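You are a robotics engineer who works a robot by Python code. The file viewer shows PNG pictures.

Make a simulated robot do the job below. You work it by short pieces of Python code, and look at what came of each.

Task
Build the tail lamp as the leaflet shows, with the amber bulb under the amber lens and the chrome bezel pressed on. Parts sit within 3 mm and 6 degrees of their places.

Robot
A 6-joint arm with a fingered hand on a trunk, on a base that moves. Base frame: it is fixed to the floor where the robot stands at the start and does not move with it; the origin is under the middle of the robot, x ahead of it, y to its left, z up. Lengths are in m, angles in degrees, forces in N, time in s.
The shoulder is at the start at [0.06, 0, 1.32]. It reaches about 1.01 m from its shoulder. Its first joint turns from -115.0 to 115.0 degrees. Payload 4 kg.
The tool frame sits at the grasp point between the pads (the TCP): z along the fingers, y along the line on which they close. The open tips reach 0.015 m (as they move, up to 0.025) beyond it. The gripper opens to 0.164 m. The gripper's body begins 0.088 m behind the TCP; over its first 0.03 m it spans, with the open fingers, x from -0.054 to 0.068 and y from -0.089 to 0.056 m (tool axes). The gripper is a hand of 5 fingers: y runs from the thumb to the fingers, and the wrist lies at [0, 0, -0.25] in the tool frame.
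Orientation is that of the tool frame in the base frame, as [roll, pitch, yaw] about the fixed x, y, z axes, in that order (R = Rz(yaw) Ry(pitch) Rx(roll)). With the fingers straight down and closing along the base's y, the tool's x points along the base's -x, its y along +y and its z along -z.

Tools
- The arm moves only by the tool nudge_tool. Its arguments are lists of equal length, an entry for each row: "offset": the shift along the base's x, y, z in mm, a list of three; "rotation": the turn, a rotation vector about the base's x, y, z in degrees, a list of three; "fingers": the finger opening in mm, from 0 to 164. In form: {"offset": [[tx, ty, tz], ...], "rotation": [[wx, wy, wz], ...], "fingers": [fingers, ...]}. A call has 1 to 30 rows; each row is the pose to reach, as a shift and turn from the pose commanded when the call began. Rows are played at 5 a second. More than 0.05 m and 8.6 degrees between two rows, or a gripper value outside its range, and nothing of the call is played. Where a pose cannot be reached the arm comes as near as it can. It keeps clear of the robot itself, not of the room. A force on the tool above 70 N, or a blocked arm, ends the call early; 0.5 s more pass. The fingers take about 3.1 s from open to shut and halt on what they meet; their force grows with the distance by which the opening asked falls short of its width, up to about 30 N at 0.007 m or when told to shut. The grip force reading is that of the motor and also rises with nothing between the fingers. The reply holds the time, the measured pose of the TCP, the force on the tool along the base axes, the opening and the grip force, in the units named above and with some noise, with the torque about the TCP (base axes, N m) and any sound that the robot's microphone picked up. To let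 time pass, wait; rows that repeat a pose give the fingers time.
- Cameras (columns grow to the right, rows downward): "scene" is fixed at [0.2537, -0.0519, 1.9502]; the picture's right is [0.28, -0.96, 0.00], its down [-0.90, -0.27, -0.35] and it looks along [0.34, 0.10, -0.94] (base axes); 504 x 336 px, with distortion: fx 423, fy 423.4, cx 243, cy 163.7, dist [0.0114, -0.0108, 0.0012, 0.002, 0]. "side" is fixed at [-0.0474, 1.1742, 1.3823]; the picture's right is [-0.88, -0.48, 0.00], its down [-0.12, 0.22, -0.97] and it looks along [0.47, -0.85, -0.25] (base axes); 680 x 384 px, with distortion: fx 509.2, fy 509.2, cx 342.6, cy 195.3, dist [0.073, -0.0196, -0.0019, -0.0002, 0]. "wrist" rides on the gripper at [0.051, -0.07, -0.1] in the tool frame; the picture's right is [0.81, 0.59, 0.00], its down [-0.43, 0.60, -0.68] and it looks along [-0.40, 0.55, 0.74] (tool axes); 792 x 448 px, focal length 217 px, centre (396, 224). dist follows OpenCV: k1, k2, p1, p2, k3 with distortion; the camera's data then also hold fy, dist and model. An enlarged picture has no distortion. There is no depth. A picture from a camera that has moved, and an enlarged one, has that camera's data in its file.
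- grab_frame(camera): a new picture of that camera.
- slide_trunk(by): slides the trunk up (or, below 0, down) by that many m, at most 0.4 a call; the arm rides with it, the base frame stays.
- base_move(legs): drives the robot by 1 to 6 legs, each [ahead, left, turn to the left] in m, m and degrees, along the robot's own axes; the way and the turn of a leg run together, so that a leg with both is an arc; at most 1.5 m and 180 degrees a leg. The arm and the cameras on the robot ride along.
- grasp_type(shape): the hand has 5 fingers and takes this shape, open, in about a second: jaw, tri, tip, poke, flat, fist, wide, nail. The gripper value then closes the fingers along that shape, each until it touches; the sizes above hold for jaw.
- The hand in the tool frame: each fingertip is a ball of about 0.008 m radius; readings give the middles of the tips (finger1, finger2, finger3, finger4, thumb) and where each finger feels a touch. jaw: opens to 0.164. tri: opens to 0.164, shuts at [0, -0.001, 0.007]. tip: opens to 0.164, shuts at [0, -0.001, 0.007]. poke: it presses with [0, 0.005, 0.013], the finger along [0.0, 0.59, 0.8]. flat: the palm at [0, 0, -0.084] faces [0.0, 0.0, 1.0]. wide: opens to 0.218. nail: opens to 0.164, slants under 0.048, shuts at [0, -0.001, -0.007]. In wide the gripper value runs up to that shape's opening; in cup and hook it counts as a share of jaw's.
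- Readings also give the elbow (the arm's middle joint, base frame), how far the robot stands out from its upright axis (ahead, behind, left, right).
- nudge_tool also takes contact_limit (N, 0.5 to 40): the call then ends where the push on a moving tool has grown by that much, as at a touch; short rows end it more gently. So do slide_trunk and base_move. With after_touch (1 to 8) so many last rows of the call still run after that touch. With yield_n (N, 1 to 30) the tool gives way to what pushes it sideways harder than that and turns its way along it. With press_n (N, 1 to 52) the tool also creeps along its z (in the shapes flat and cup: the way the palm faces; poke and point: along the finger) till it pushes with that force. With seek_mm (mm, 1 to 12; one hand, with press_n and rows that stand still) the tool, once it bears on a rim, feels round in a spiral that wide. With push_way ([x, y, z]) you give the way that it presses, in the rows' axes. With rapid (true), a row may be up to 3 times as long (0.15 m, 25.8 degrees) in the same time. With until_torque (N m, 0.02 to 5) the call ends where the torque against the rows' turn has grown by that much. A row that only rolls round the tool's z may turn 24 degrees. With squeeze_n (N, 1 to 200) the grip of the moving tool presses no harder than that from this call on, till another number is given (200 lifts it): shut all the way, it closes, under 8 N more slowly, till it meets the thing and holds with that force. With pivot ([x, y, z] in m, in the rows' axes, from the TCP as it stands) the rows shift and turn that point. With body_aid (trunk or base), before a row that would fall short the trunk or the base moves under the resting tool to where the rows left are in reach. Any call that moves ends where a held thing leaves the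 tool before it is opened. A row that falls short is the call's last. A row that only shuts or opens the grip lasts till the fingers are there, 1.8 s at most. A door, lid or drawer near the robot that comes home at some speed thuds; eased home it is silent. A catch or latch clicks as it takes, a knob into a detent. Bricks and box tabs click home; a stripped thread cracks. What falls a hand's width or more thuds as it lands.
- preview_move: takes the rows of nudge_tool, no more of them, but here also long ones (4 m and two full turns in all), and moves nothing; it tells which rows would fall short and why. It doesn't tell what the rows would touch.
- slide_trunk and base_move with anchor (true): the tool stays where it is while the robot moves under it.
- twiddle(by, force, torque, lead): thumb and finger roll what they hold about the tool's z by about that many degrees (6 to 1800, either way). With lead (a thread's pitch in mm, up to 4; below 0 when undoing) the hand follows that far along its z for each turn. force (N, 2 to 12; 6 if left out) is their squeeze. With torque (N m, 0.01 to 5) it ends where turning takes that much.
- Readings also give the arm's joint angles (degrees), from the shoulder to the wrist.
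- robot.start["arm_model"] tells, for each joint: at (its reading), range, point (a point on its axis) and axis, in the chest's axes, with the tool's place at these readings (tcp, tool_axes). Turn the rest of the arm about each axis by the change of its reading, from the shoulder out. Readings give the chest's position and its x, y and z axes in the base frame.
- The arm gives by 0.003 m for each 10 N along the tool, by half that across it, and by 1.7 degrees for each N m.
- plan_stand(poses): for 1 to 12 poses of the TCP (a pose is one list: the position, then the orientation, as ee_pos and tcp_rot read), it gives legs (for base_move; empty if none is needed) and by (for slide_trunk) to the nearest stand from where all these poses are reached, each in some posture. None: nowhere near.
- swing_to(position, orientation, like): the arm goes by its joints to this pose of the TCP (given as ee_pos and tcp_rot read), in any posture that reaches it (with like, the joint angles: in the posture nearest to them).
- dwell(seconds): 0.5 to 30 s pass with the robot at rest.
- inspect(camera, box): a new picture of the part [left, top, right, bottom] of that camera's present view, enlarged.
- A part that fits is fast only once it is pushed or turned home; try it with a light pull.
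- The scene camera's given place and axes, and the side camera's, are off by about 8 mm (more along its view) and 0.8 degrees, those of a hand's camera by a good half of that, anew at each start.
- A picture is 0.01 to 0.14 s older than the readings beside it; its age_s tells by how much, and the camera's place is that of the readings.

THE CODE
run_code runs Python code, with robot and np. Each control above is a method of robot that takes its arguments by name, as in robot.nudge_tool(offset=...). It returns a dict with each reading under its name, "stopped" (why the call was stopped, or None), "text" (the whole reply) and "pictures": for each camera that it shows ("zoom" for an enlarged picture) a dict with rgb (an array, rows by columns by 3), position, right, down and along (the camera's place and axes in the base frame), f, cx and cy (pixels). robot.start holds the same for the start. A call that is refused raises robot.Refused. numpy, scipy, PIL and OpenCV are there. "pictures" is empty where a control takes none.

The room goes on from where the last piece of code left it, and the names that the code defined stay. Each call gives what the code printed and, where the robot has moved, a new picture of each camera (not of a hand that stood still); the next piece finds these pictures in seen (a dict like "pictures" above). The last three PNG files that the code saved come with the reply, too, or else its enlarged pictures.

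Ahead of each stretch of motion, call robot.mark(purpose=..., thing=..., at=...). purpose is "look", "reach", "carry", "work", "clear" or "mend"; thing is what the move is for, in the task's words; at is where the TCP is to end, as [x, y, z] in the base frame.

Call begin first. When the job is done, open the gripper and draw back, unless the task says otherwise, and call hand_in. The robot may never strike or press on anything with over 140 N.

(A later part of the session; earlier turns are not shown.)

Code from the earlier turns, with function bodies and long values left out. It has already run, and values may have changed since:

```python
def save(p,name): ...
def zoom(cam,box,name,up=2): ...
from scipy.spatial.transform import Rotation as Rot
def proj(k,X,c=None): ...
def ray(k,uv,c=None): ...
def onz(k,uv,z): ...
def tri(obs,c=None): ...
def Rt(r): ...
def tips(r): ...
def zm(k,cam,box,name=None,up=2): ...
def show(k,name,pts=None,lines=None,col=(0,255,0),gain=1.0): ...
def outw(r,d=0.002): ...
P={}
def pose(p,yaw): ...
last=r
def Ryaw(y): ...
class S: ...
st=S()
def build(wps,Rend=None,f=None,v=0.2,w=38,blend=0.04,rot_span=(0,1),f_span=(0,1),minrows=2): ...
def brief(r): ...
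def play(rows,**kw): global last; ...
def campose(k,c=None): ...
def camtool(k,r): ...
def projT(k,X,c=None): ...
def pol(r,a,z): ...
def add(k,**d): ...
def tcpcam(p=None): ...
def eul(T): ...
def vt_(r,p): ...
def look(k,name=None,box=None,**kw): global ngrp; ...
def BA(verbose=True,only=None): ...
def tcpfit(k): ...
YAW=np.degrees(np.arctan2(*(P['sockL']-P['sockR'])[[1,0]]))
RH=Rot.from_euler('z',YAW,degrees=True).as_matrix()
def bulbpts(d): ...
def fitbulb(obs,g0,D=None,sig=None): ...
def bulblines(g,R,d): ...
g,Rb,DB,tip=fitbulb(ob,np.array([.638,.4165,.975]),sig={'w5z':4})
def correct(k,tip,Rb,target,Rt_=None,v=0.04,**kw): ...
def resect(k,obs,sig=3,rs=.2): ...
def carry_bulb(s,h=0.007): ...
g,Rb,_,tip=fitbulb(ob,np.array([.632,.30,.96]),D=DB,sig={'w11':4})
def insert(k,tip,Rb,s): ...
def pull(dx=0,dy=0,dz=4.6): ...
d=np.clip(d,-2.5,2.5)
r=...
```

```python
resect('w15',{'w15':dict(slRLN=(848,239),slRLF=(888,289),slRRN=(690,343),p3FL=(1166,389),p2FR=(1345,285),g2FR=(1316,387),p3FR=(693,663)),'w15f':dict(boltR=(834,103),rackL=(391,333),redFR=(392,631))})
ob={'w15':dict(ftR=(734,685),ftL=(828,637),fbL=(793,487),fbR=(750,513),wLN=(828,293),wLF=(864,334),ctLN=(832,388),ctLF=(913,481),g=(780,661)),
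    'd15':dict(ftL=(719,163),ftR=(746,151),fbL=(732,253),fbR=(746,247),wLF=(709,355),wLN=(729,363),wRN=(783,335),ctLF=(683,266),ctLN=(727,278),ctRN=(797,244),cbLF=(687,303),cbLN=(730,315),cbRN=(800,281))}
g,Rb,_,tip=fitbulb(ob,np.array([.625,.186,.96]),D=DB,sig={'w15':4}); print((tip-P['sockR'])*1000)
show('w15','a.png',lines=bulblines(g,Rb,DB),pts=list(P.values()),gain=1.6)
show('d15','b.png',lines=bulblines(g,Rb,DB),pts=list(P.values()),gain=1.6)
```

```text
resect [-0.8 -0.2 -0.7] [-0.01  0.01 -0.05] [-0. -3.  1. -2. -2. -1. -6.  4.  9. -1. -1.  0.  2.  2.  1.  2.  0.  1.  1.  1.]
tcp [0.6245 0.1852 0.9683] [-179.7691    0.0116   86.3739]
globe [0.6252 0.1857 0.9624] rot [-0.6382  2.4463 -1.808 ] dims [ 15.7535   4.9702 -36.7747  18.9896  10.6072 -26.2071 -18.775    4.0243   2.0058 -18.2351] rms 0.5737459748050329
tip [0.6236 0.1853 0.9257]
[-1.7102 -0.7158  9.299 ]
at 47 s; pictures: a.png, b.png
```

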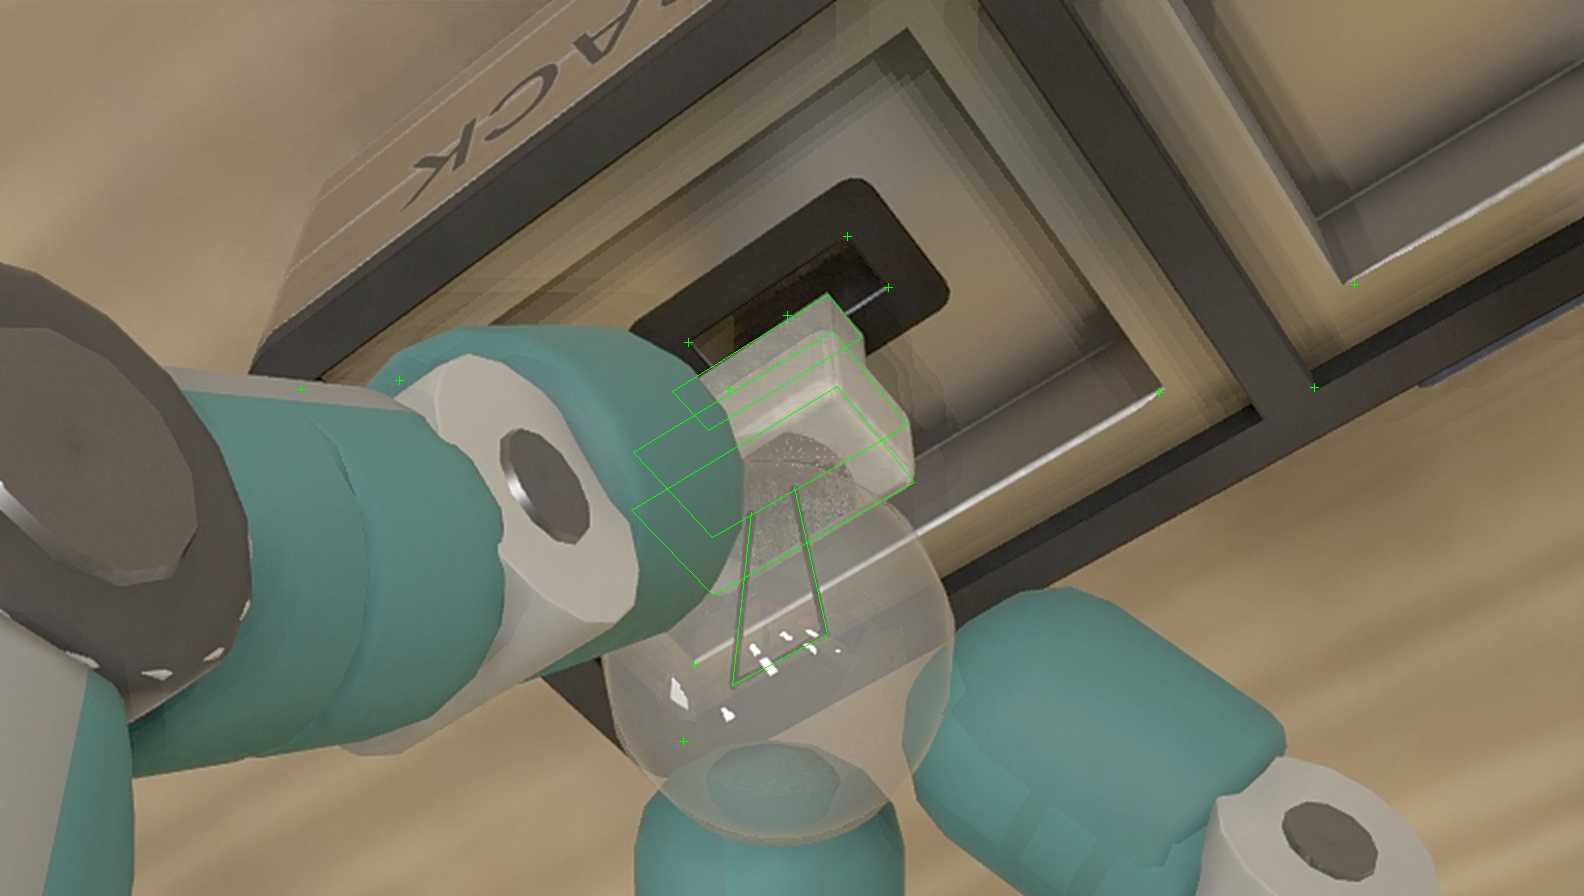

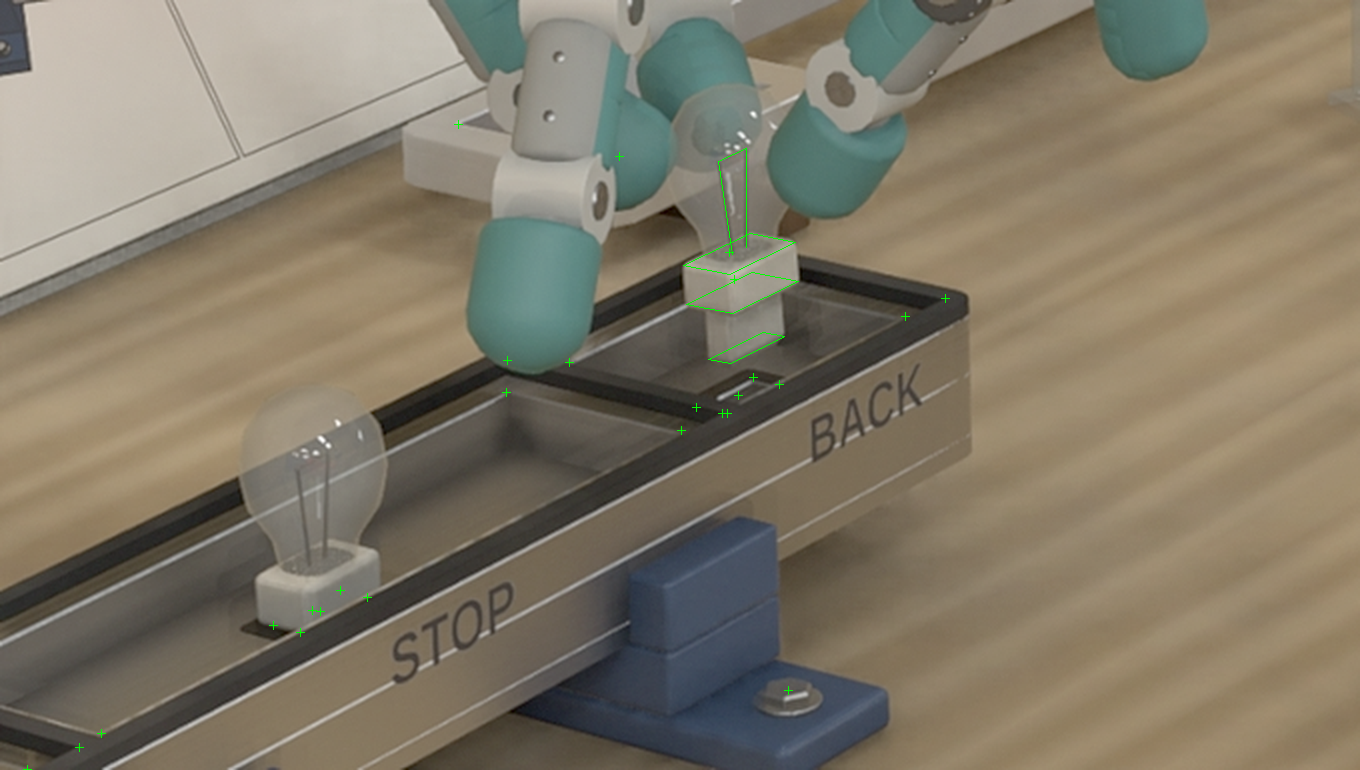

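```python
r=insert('w15',tip,Rb,P['sockR'])
look('w16','a.png',[345,140,450,240],gain=1.8)
zm('d16','side',[262,232,330,288]); show('d16','b.png',gain=1.6,lines=bulblines(P['sockR']+[0,0,.0265],RH,DB))
```

```text
shift [-0.1032  0.2407 -9.3017] turn [ 0.6382 -2.4463  1.808 ]
{'stopped': "stopped in row 11: the force on the tool changed by as much as was asked; the commanded pose now lies on the row's line, as far along as the tool got", 't': 49.8, 'ee_pos': [0.6265, 0.1829, 0.9495], 'tcp_rot': [177.7, -0.8, 88.1], 'wrist_force': [-2.2, -1.3, 2.4], 'ft_torque': [0.01, 0.0, 0.0], 'width': 0.0273, 'grasp_force': 14.2, 'fingertips': [[0.098, -0.031, 0.0016], [0.0105, 0.0149, 0.0053], [-0.0101, 0.0142, 0.0048], [-0.0889, -0.0291, 0.0054], [0.0001, -0.0168, 0.0038]], 'touch': [None, [0.0077, 0.0114, 0.0048], [-0.0057, 0.0101, 0.006], None, [-0.0008, -0.012, 0.0053]], 'joint angles': [-24.0, 40.7, 0.0, 117.8, -1.0, 18.9, 26.7], "joints allow a turn about the tool's z of": [140.0, -200.0], 'heard': 'snap', 'stopped in row 11': "the force on the tool changed by as much as was asked; the commanded pose now lies on the row's line, as far along as the tool got"}
at 50 s; pictures: scene, wrist, side, a.png, b.png
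```

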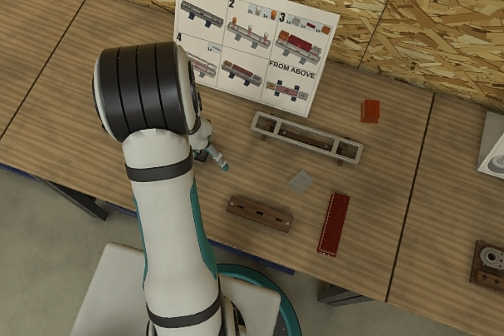

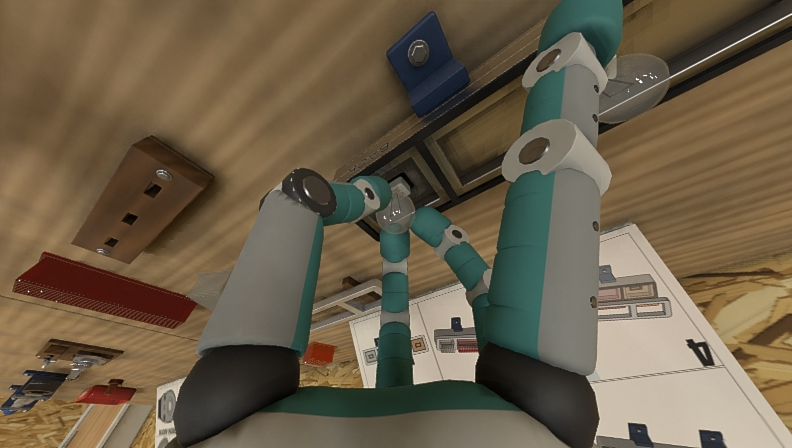

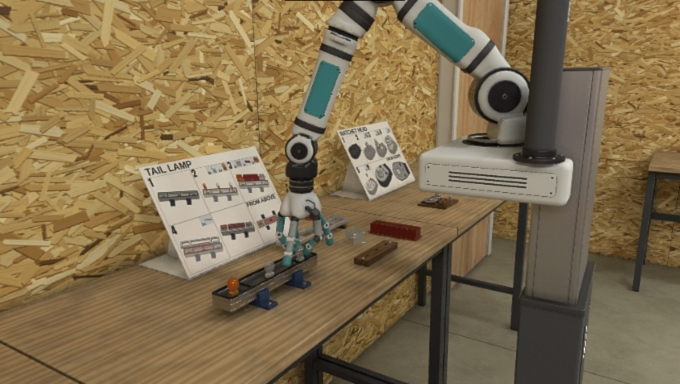

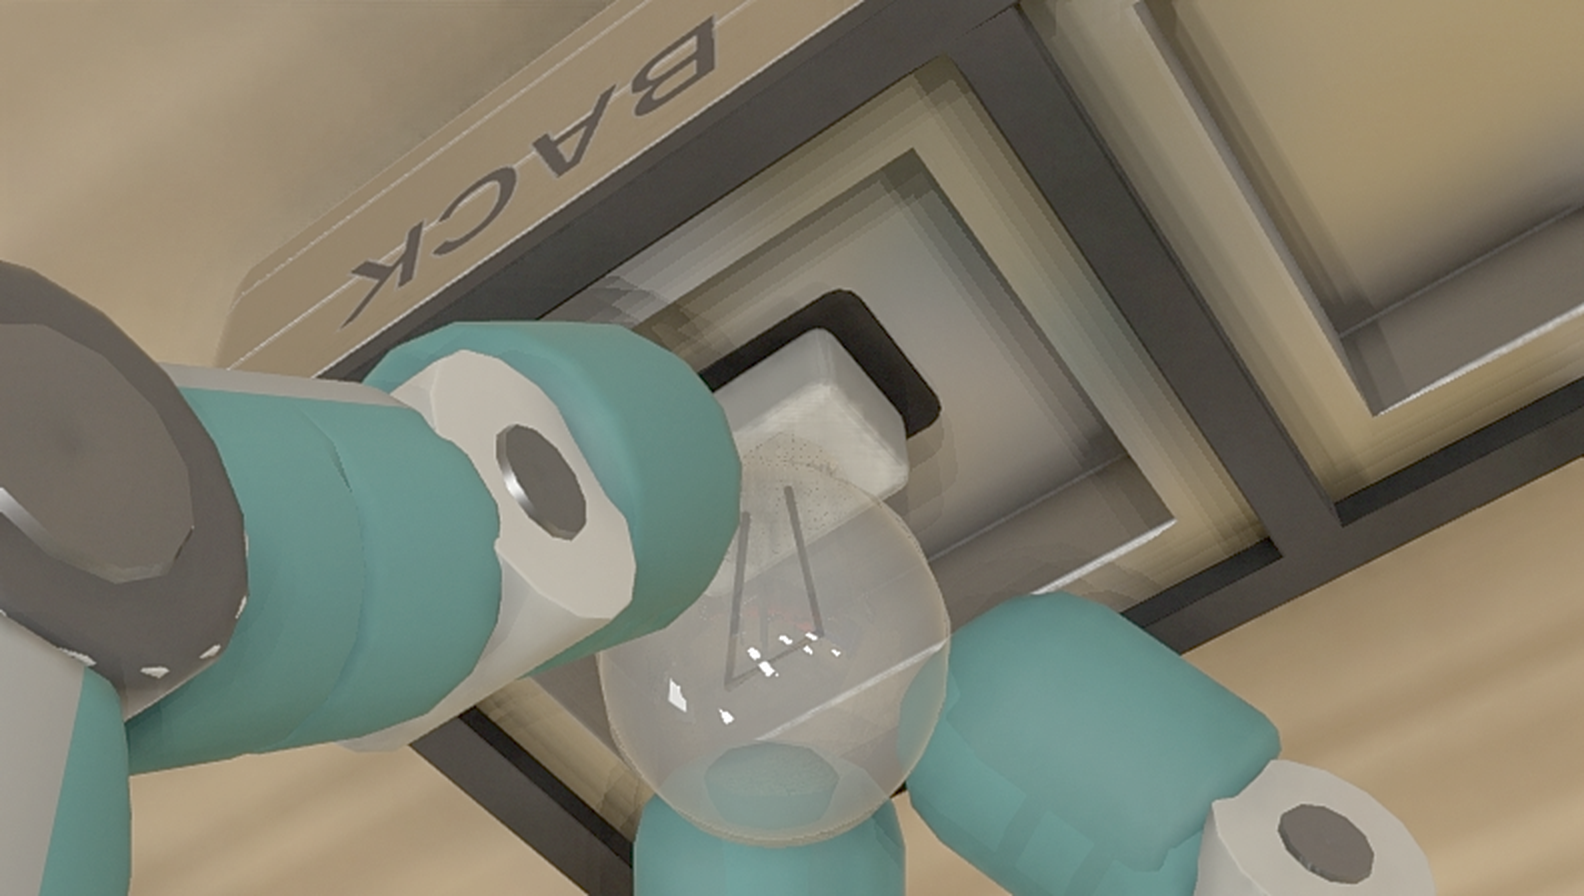

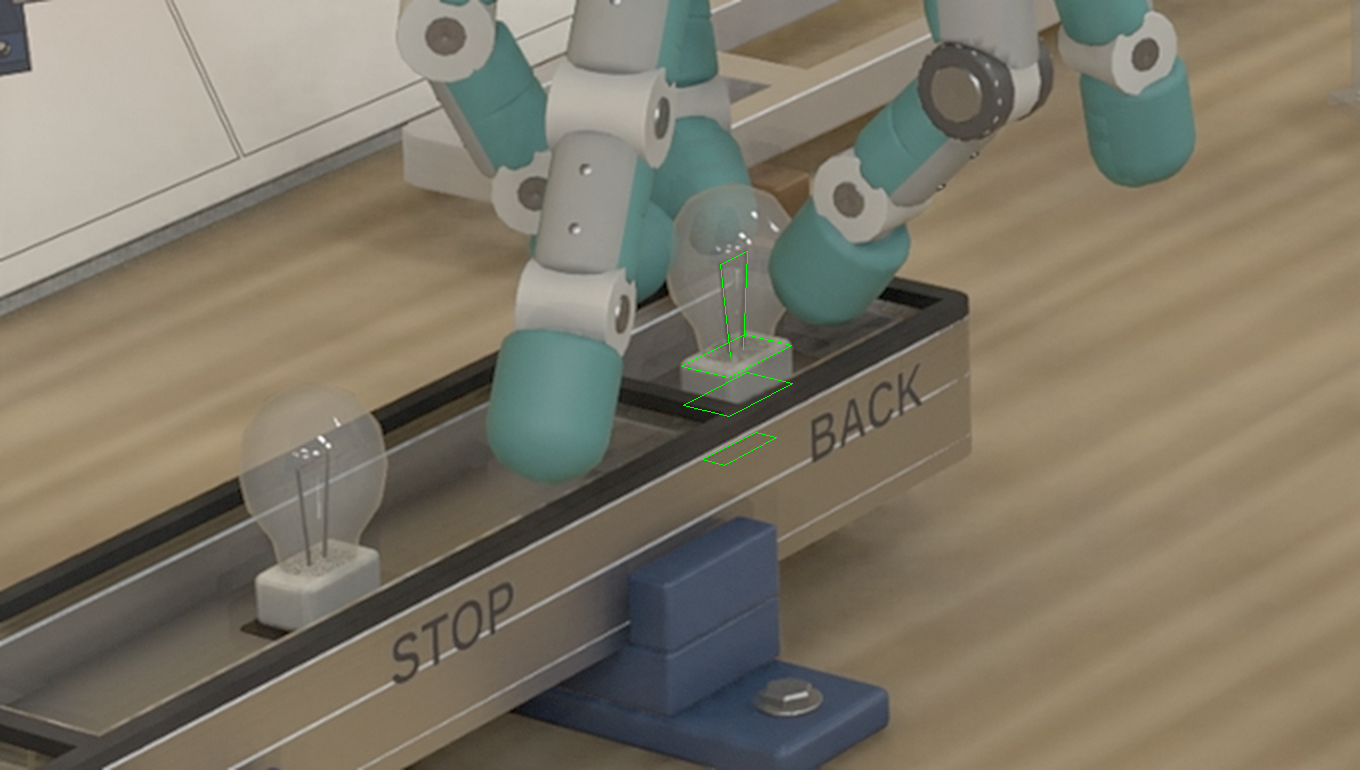

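```python
def frame(c4):
    c=np.mean(c4,0); return c
def rect(names):
    X=np.array([P[n] for n in names]); c=X.mean(0)
    e1=(X[1]-X[0]+X[2]-X[3])/2; e2=(X[3]-X[0]+X[2]-X[1])/2
    a1=np.degrees(np.arctan2(e1[1],e1[0])); a2=np.degrees(np.arctan2(e2[1],e2[0]))
    print(names,c,np.linalg.norm(e1),np.linalg.norm(e2),a1,a2); return c,a1
CL,aCL=rect(['clF','clL','clN','clR']); AM,aAM=rect(['ambFL','ambNL','ambNR','ambFR']); RE,aRE=rect(['redFL','redNL','redNR','redFR']); BZ,aBZ=rect(['bzFR','bzFL','bzNL','bzNR'])
def sync():
    o,T=tcpcam(); st.p=(o+np.array(last['ee_pos'])+[0,0.0005,-0.0004])/2; st.R=Rot.from_matrix(T); print('sync',o,last['ee_pos'],st.p)
def graspp(c,yaw,dy,z):
    return np.r_[(c+Ryaw(yaw).apply([0,dy,0]))[:2],z]
r=pull(-0.3,-0.3,3.3)
if r['mean force'][2]<-0.8:
    robot.mark(purpose='clear',thing='clear bulb',at=[0.626,0.185,0.99])
    r=play(dict(offset=[[0,0,0]],rotation=[[0,0,0]],fingers=[40])); sync()
    g=graspp(CL,aCL,0.003,CL[2]-0.001)
    robot.mark(purpose='reach',thing='clear lens',at=g.round(4).tolist())
    p0=st.p.copy()
    rows=build([[p0[0],p0[1],1.005],[g[0],g[1],0.99],g],Ryaw(aCL),f=62,v=0.16,blend=[0.03,0.04],rot_span=(0.12,0.8),f_span=(0.1,0.6))
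    r=play(rows)
    look('w17','a.png',[270,110,522,300],pts=[P[n] for n in ['clF','clL','clN','clR']],gain=1.3)
zm('d17','side',[325,200,438,264]); show('d17','b.png',gain=1.3)
```

```text
['clF', 'clL', 'clN', 'clR'] [ 0.6228 -0.1022  0.9122] 0.05132745882684782 0.0382123001716102 147.61630245777175 -122.46029542250976
['ambFL', 'ambNL', 'ambNR', 'ambFR'] [ 0.8846 -0.2423  0.9122] 0.05160094981731413 0.039669018066131566 -170.06642541296236 -79.55249774479867
['redFL', 'redNL', 'redNR', 'redFR'] [ 0.5403 -0.2114  0.9122] 0.1513972964417768 0.0393096491482611 178.2363816354965 -91.32589056604414
['bzFR', 'bzFL', 'bzNL', 'bzNR'] [ 0.7543 -0.0867  0.9027] 0.2847142544465848 0.04164863660187508 86.64141056643123 176.77186603439284
{'stopped': None, 't': 50.7, 'ee_pos': [0.6259, 0.1857, 0.9508], 'tcp_rot': [177.7, -0.8, 88.1], 'wrist_force': [0.2, 0.3, -6.3], 'mean force': [-0.53, -0.48, -6.43], 'ft_torque': [0.01, 0.01, -0.01], 'width': 0.0271, 'grasp_force': 13.6, 'fingertips': [[0.098, -0.031, 0.0016], [0.0109, 0.0159, 0.0054], [-0.0101, 0.0142, 0.0048], [-0.0889, -0.0291, 0.0054], [0.0001, -0.0168, 0.0038]], 'touch': [None, [0.0056, 0.0114, 0.0052], [-0.0054, 0.0094, 0.0059], None, [0.0008, -0.0117, 0.0058]], 'joint angles': [-24.0, 40.4, 0.0, 118.0, -1.0, 18.9, 26.7], "joints allow a turn about the tool's z of": [140.0, -200.0]}
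{'stopped': None, 't': 53.5, 'ee_pos': [0.6262, 0.1854, 0.9508], 'tcp_rot': [177.4, -0.8, 88.2], 'wrist_force': [0.4, -1.2, 0.2], 'mean force': [-0.56, 0.12, -0.29], 'ft_torque': [-0.02, 0.03, 0.0], 'width': 0.0402, 'grasp_force': 0.1, 'fingertips': [[0.1108, -0.0354, -0.0077], [0.0158, 0.0225, 0.0061], [-0.0162, 0.0217, 0.0058], [-0.1082, -0.0346, -0.0058], [0.0006, -0.0271, 0.0066]], 'joint angles': [-23.9, 40.5, 0.0, 118.0, -0.9, 18.9, 26.6], "joints allow a turn about the tool's z of": [140.0, -200.0]}
sync [0.6248 0.184  0.9517] [0.6262, 0.1854, 0.9508] [0.6255 0.185  0.9511]
{'stopped': None, 't': 57.0, 'ee_pos': [0.6246, -0.1003, 0.9118], 'tcp_rot': [-179.9, -0.3, 147.5], 'wrist_force': [-0.1, 0.2, -0.4], 'ft_torque': [0.0, -0.02, 0.02], 'width': 0.0629, 'grasp_force': 0.1, 'fingertips': [[0.1107, -0.0362, -0.0083], [0.0235, 0.0313, 0.0054], [-0.0231, 0.031, 0.007], [-0.1121, -0.0355, -0.0088], [0.0005, -0.0388, 0.0059]], 'joint angles': [13.4, 45.2, 0.0, 118.6, 0.0, 16.3, -71.1], "joints allow a turn about the tool's z of": [240.0, -100.0]}
at 57 s; pictures: scene, wrist, side, a.png, b.png
```

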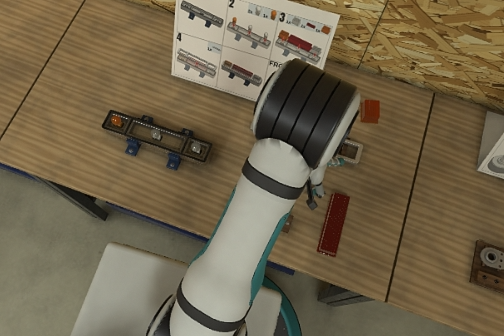

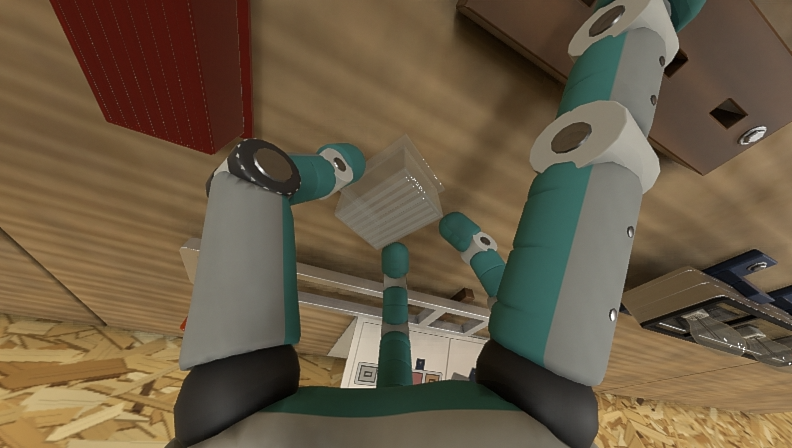

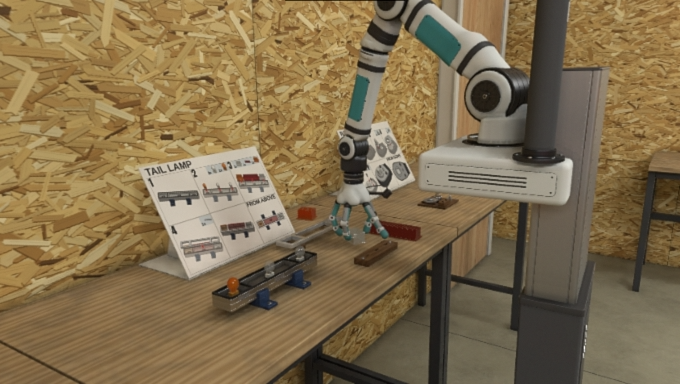

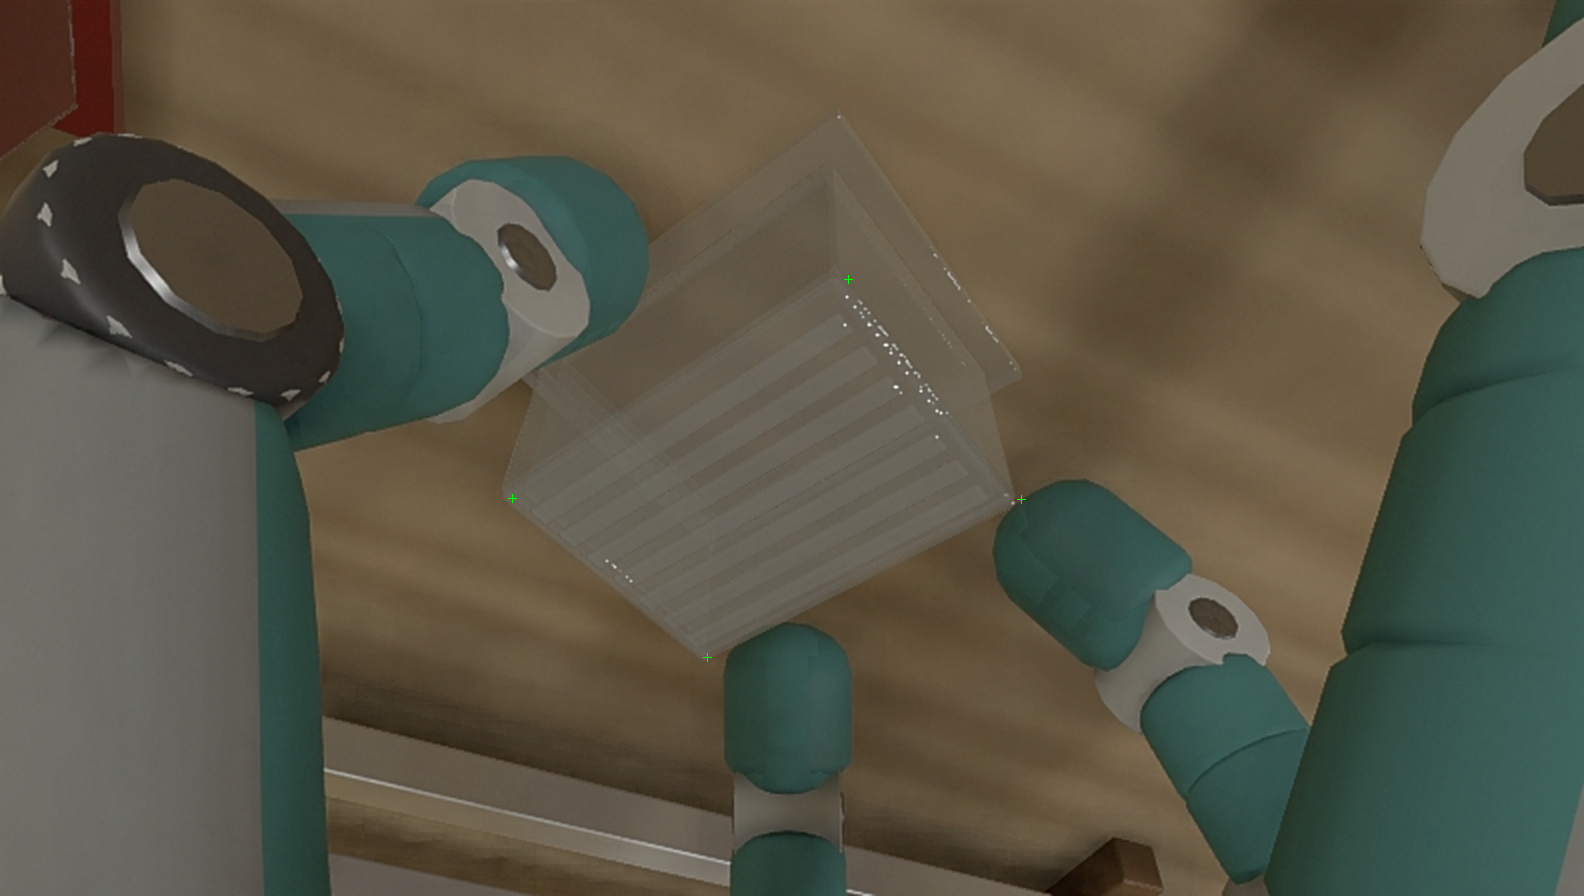

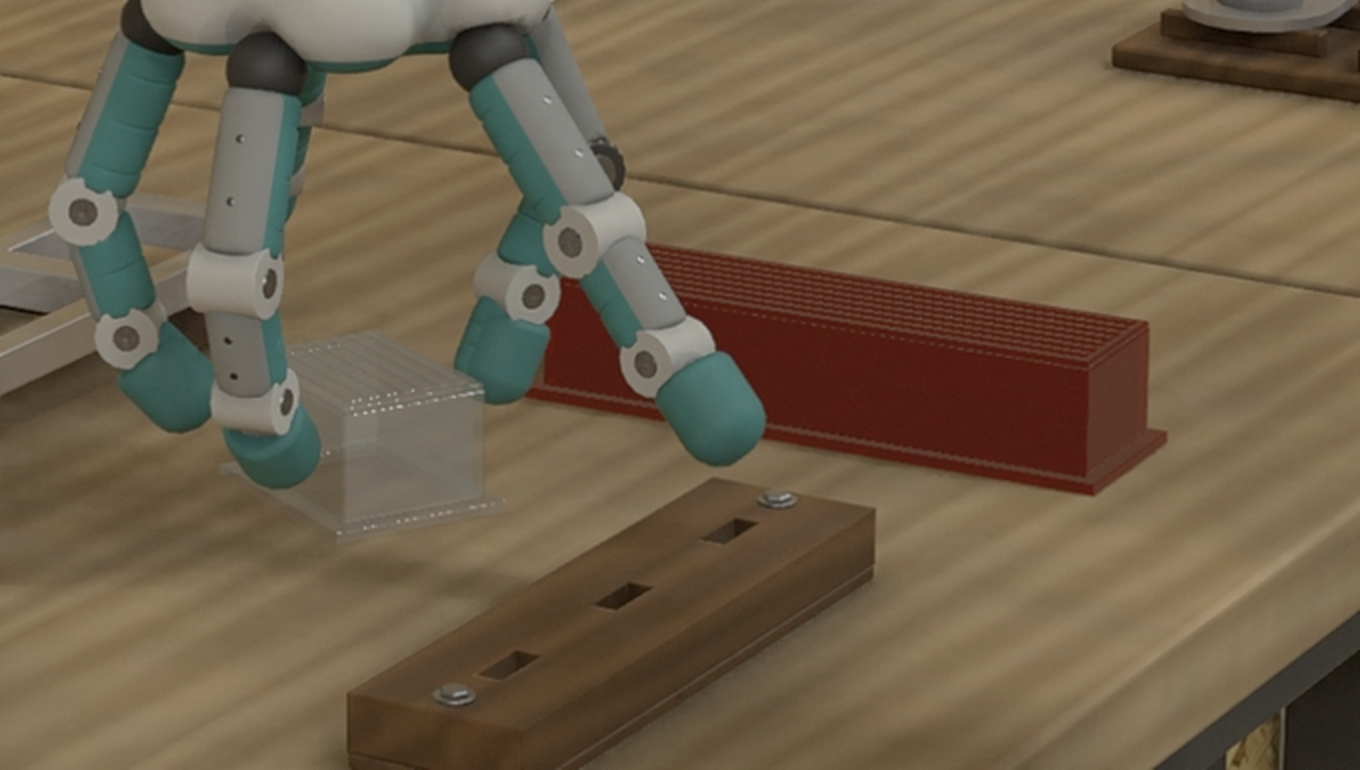

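```python
r=play(dict(offset=[[0,0,-1],[0,0,-2],[0,0,-2],[0,0,-2],[0,0,-2]],rotation=[[0,0,0]]*5,fingers=[54,47,41,37,37]),squeeze_n=12)
look('w18','a.png',[270,110,522,300],gain=1.3)
zm('d18','side',[325,200,438,264]); show('d18','b.png',gain=1.3)
```

```text
{'stopped': None, 't': 59.0, 'ee_pos': [0.6239, -0.0991, 0.9118], 'tcp_rot': [-179.9, -0.2, 147.5], 'wrist_force': [-0.3, -1.3, -0.9], 'mean force': [0.08, 0.17, -0.04], 'ft_torque': [0.02, 0.02, -0.03], 'width': 0.0441, 'grasp_force': 11.8, 'fingertips': [[0.0991, -0.0315, -0.0002], [0.016, 0.0223, 0.0065], [-0.016, 0.0225, 0.006], [-0.0959, -0.0309, 0.0016], [0.0009, -0.0288, 0.0059]], 'touch': [None, [0.0155, 0.0171, 0.0056], [-0.0165, 0.0159, 0.0057], None, [0.0002, -0.0226, 0.0057]], 'joint angles': [13.4, 45.4, 0.0, 118.6, 0.0, 16.1, -71.0], "joints allow a turn about the tool's z of": [240.0, -100.0]}
at 59 s; pictures: scene, wrist, side, a.png, b.png
```

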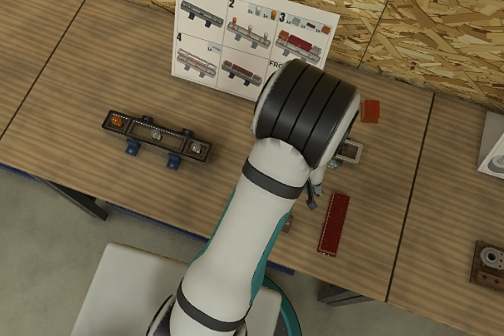

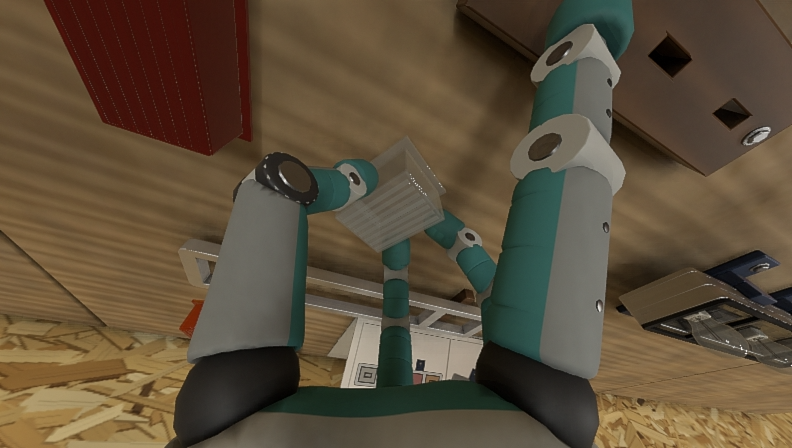

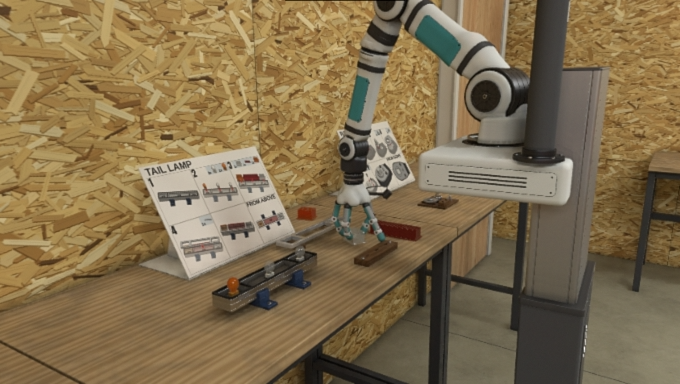

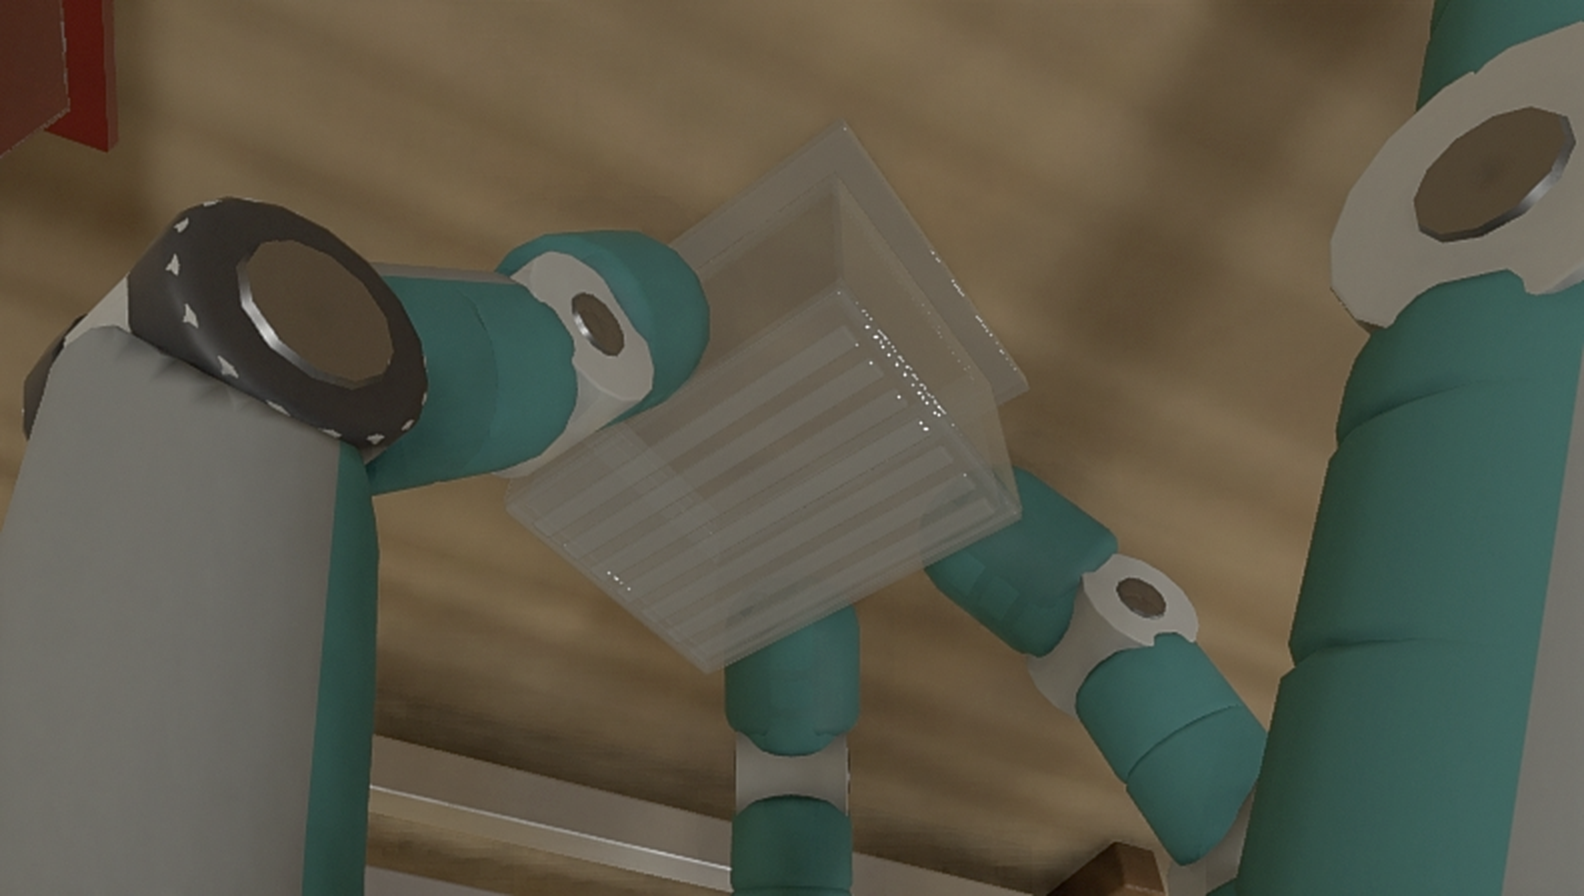

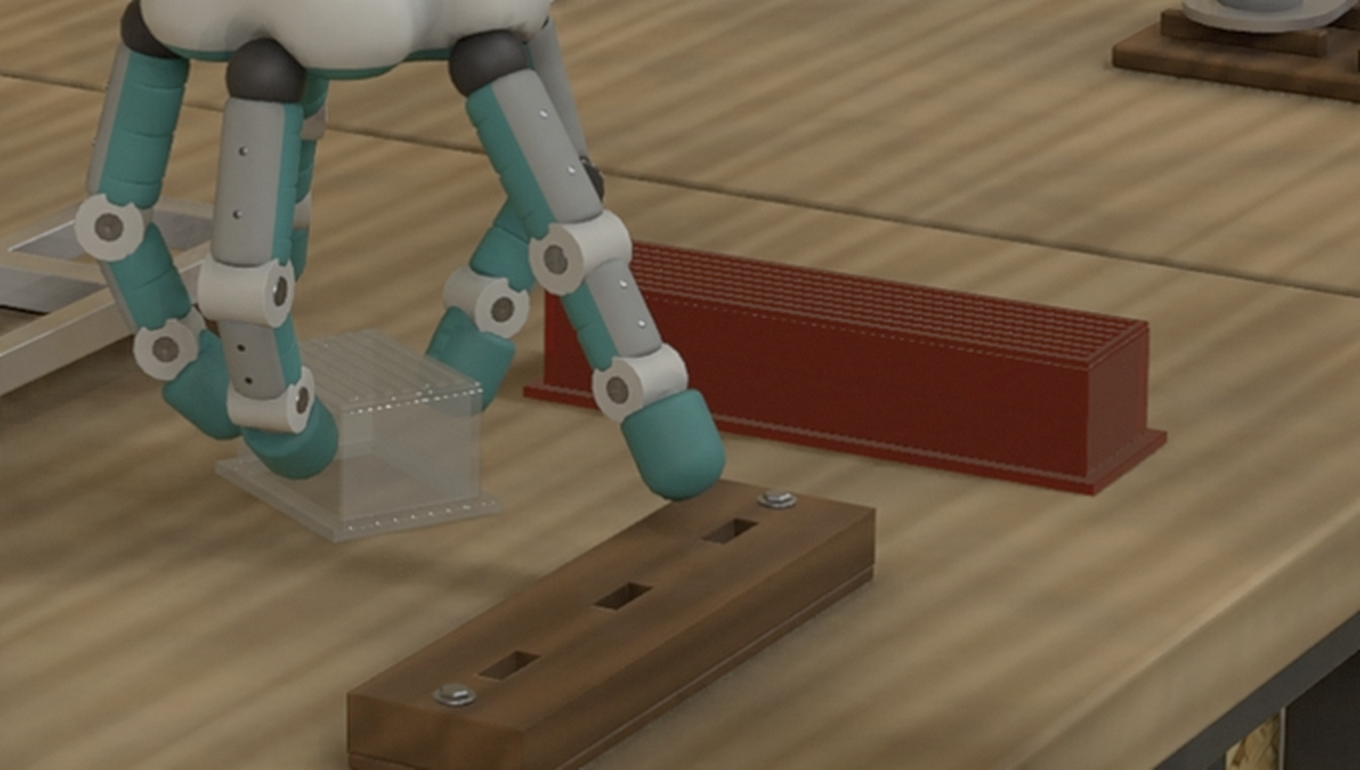

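```python
ZL=np.mean([P[n][2] for n in P if n[0]=='p' and n[1].isdigit()]); print('ledge',ZL)
def carry_lens(thing,s,h,dy=0.003,zhold=0.0305,Rend=None,via=None,rs=(0.1,0.8)):
    Rend=Ryaw(YAW) if Rend is None else Rend
    e=graspp(s,YAW,dy,ZL+zhold+h)
    robot.mark(purpose='carry',thing=thing,at=[round(e[0],4),round(e[1],4),round(ZL+zhold,4)])
    p0=st.p.copy()
    wp=[[p0[0],p0[1],1.025]]+(via or [])+[[e[0],e[1],1.025],[e[0],e[1],0.998]]
    r=play(build(wp,Rend,v=0.17,blend=[0.06]+[0.05]*len(via or [])+[0.025],rot_span=rs))
    return r,e
r,e=carry_lens('clear lens',P['sockR'],0.006)
look('w19','a.png',[270,110,522,300],gain=1.5,pts=[P[n] for n in P if n[0] in 'pg'])
zm('d19','side',[255,222,335,288]); show('d19','b.png',gain=1.5)
```

```text
ledge 0.9270149776385115
{'stopped': None, 't': 62.5, 'ee_pos': [0.6278, 0.1876, 1.0], 'tcp_rot': [180.0, -0.1, 86.6], 'wrist_force': [-0.8, -0.1, -0.7], 'ft_torque': [-0.01, -0.01, 0.0], 'width': 0.043, 'grasp_force': 11.9, 'fingertips': [[0.0991, -0.0315, -0.0002], [0.016, 0.0223, 0.0065], [-0.016, 0.0225, 0.006], [-0.0891, -0.0291, 0.005], [0.0009, -0.0288, 0.0059]], 'touch': [None, [0.0164, 0.0173, 0.0062], [-0.0162, 0.0155, 0.0069], None, [0.0, -0.0244, 0.0059]], 'joint angles': [-23.9, 34.5, 0.0, 117.3, 0.4, 28.1, 26.9], "joints allow a turn about the tool's z of": [140.0, -200.0]}
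at 62 s; pictures: scene, wrist, side, a.png, b.png
```

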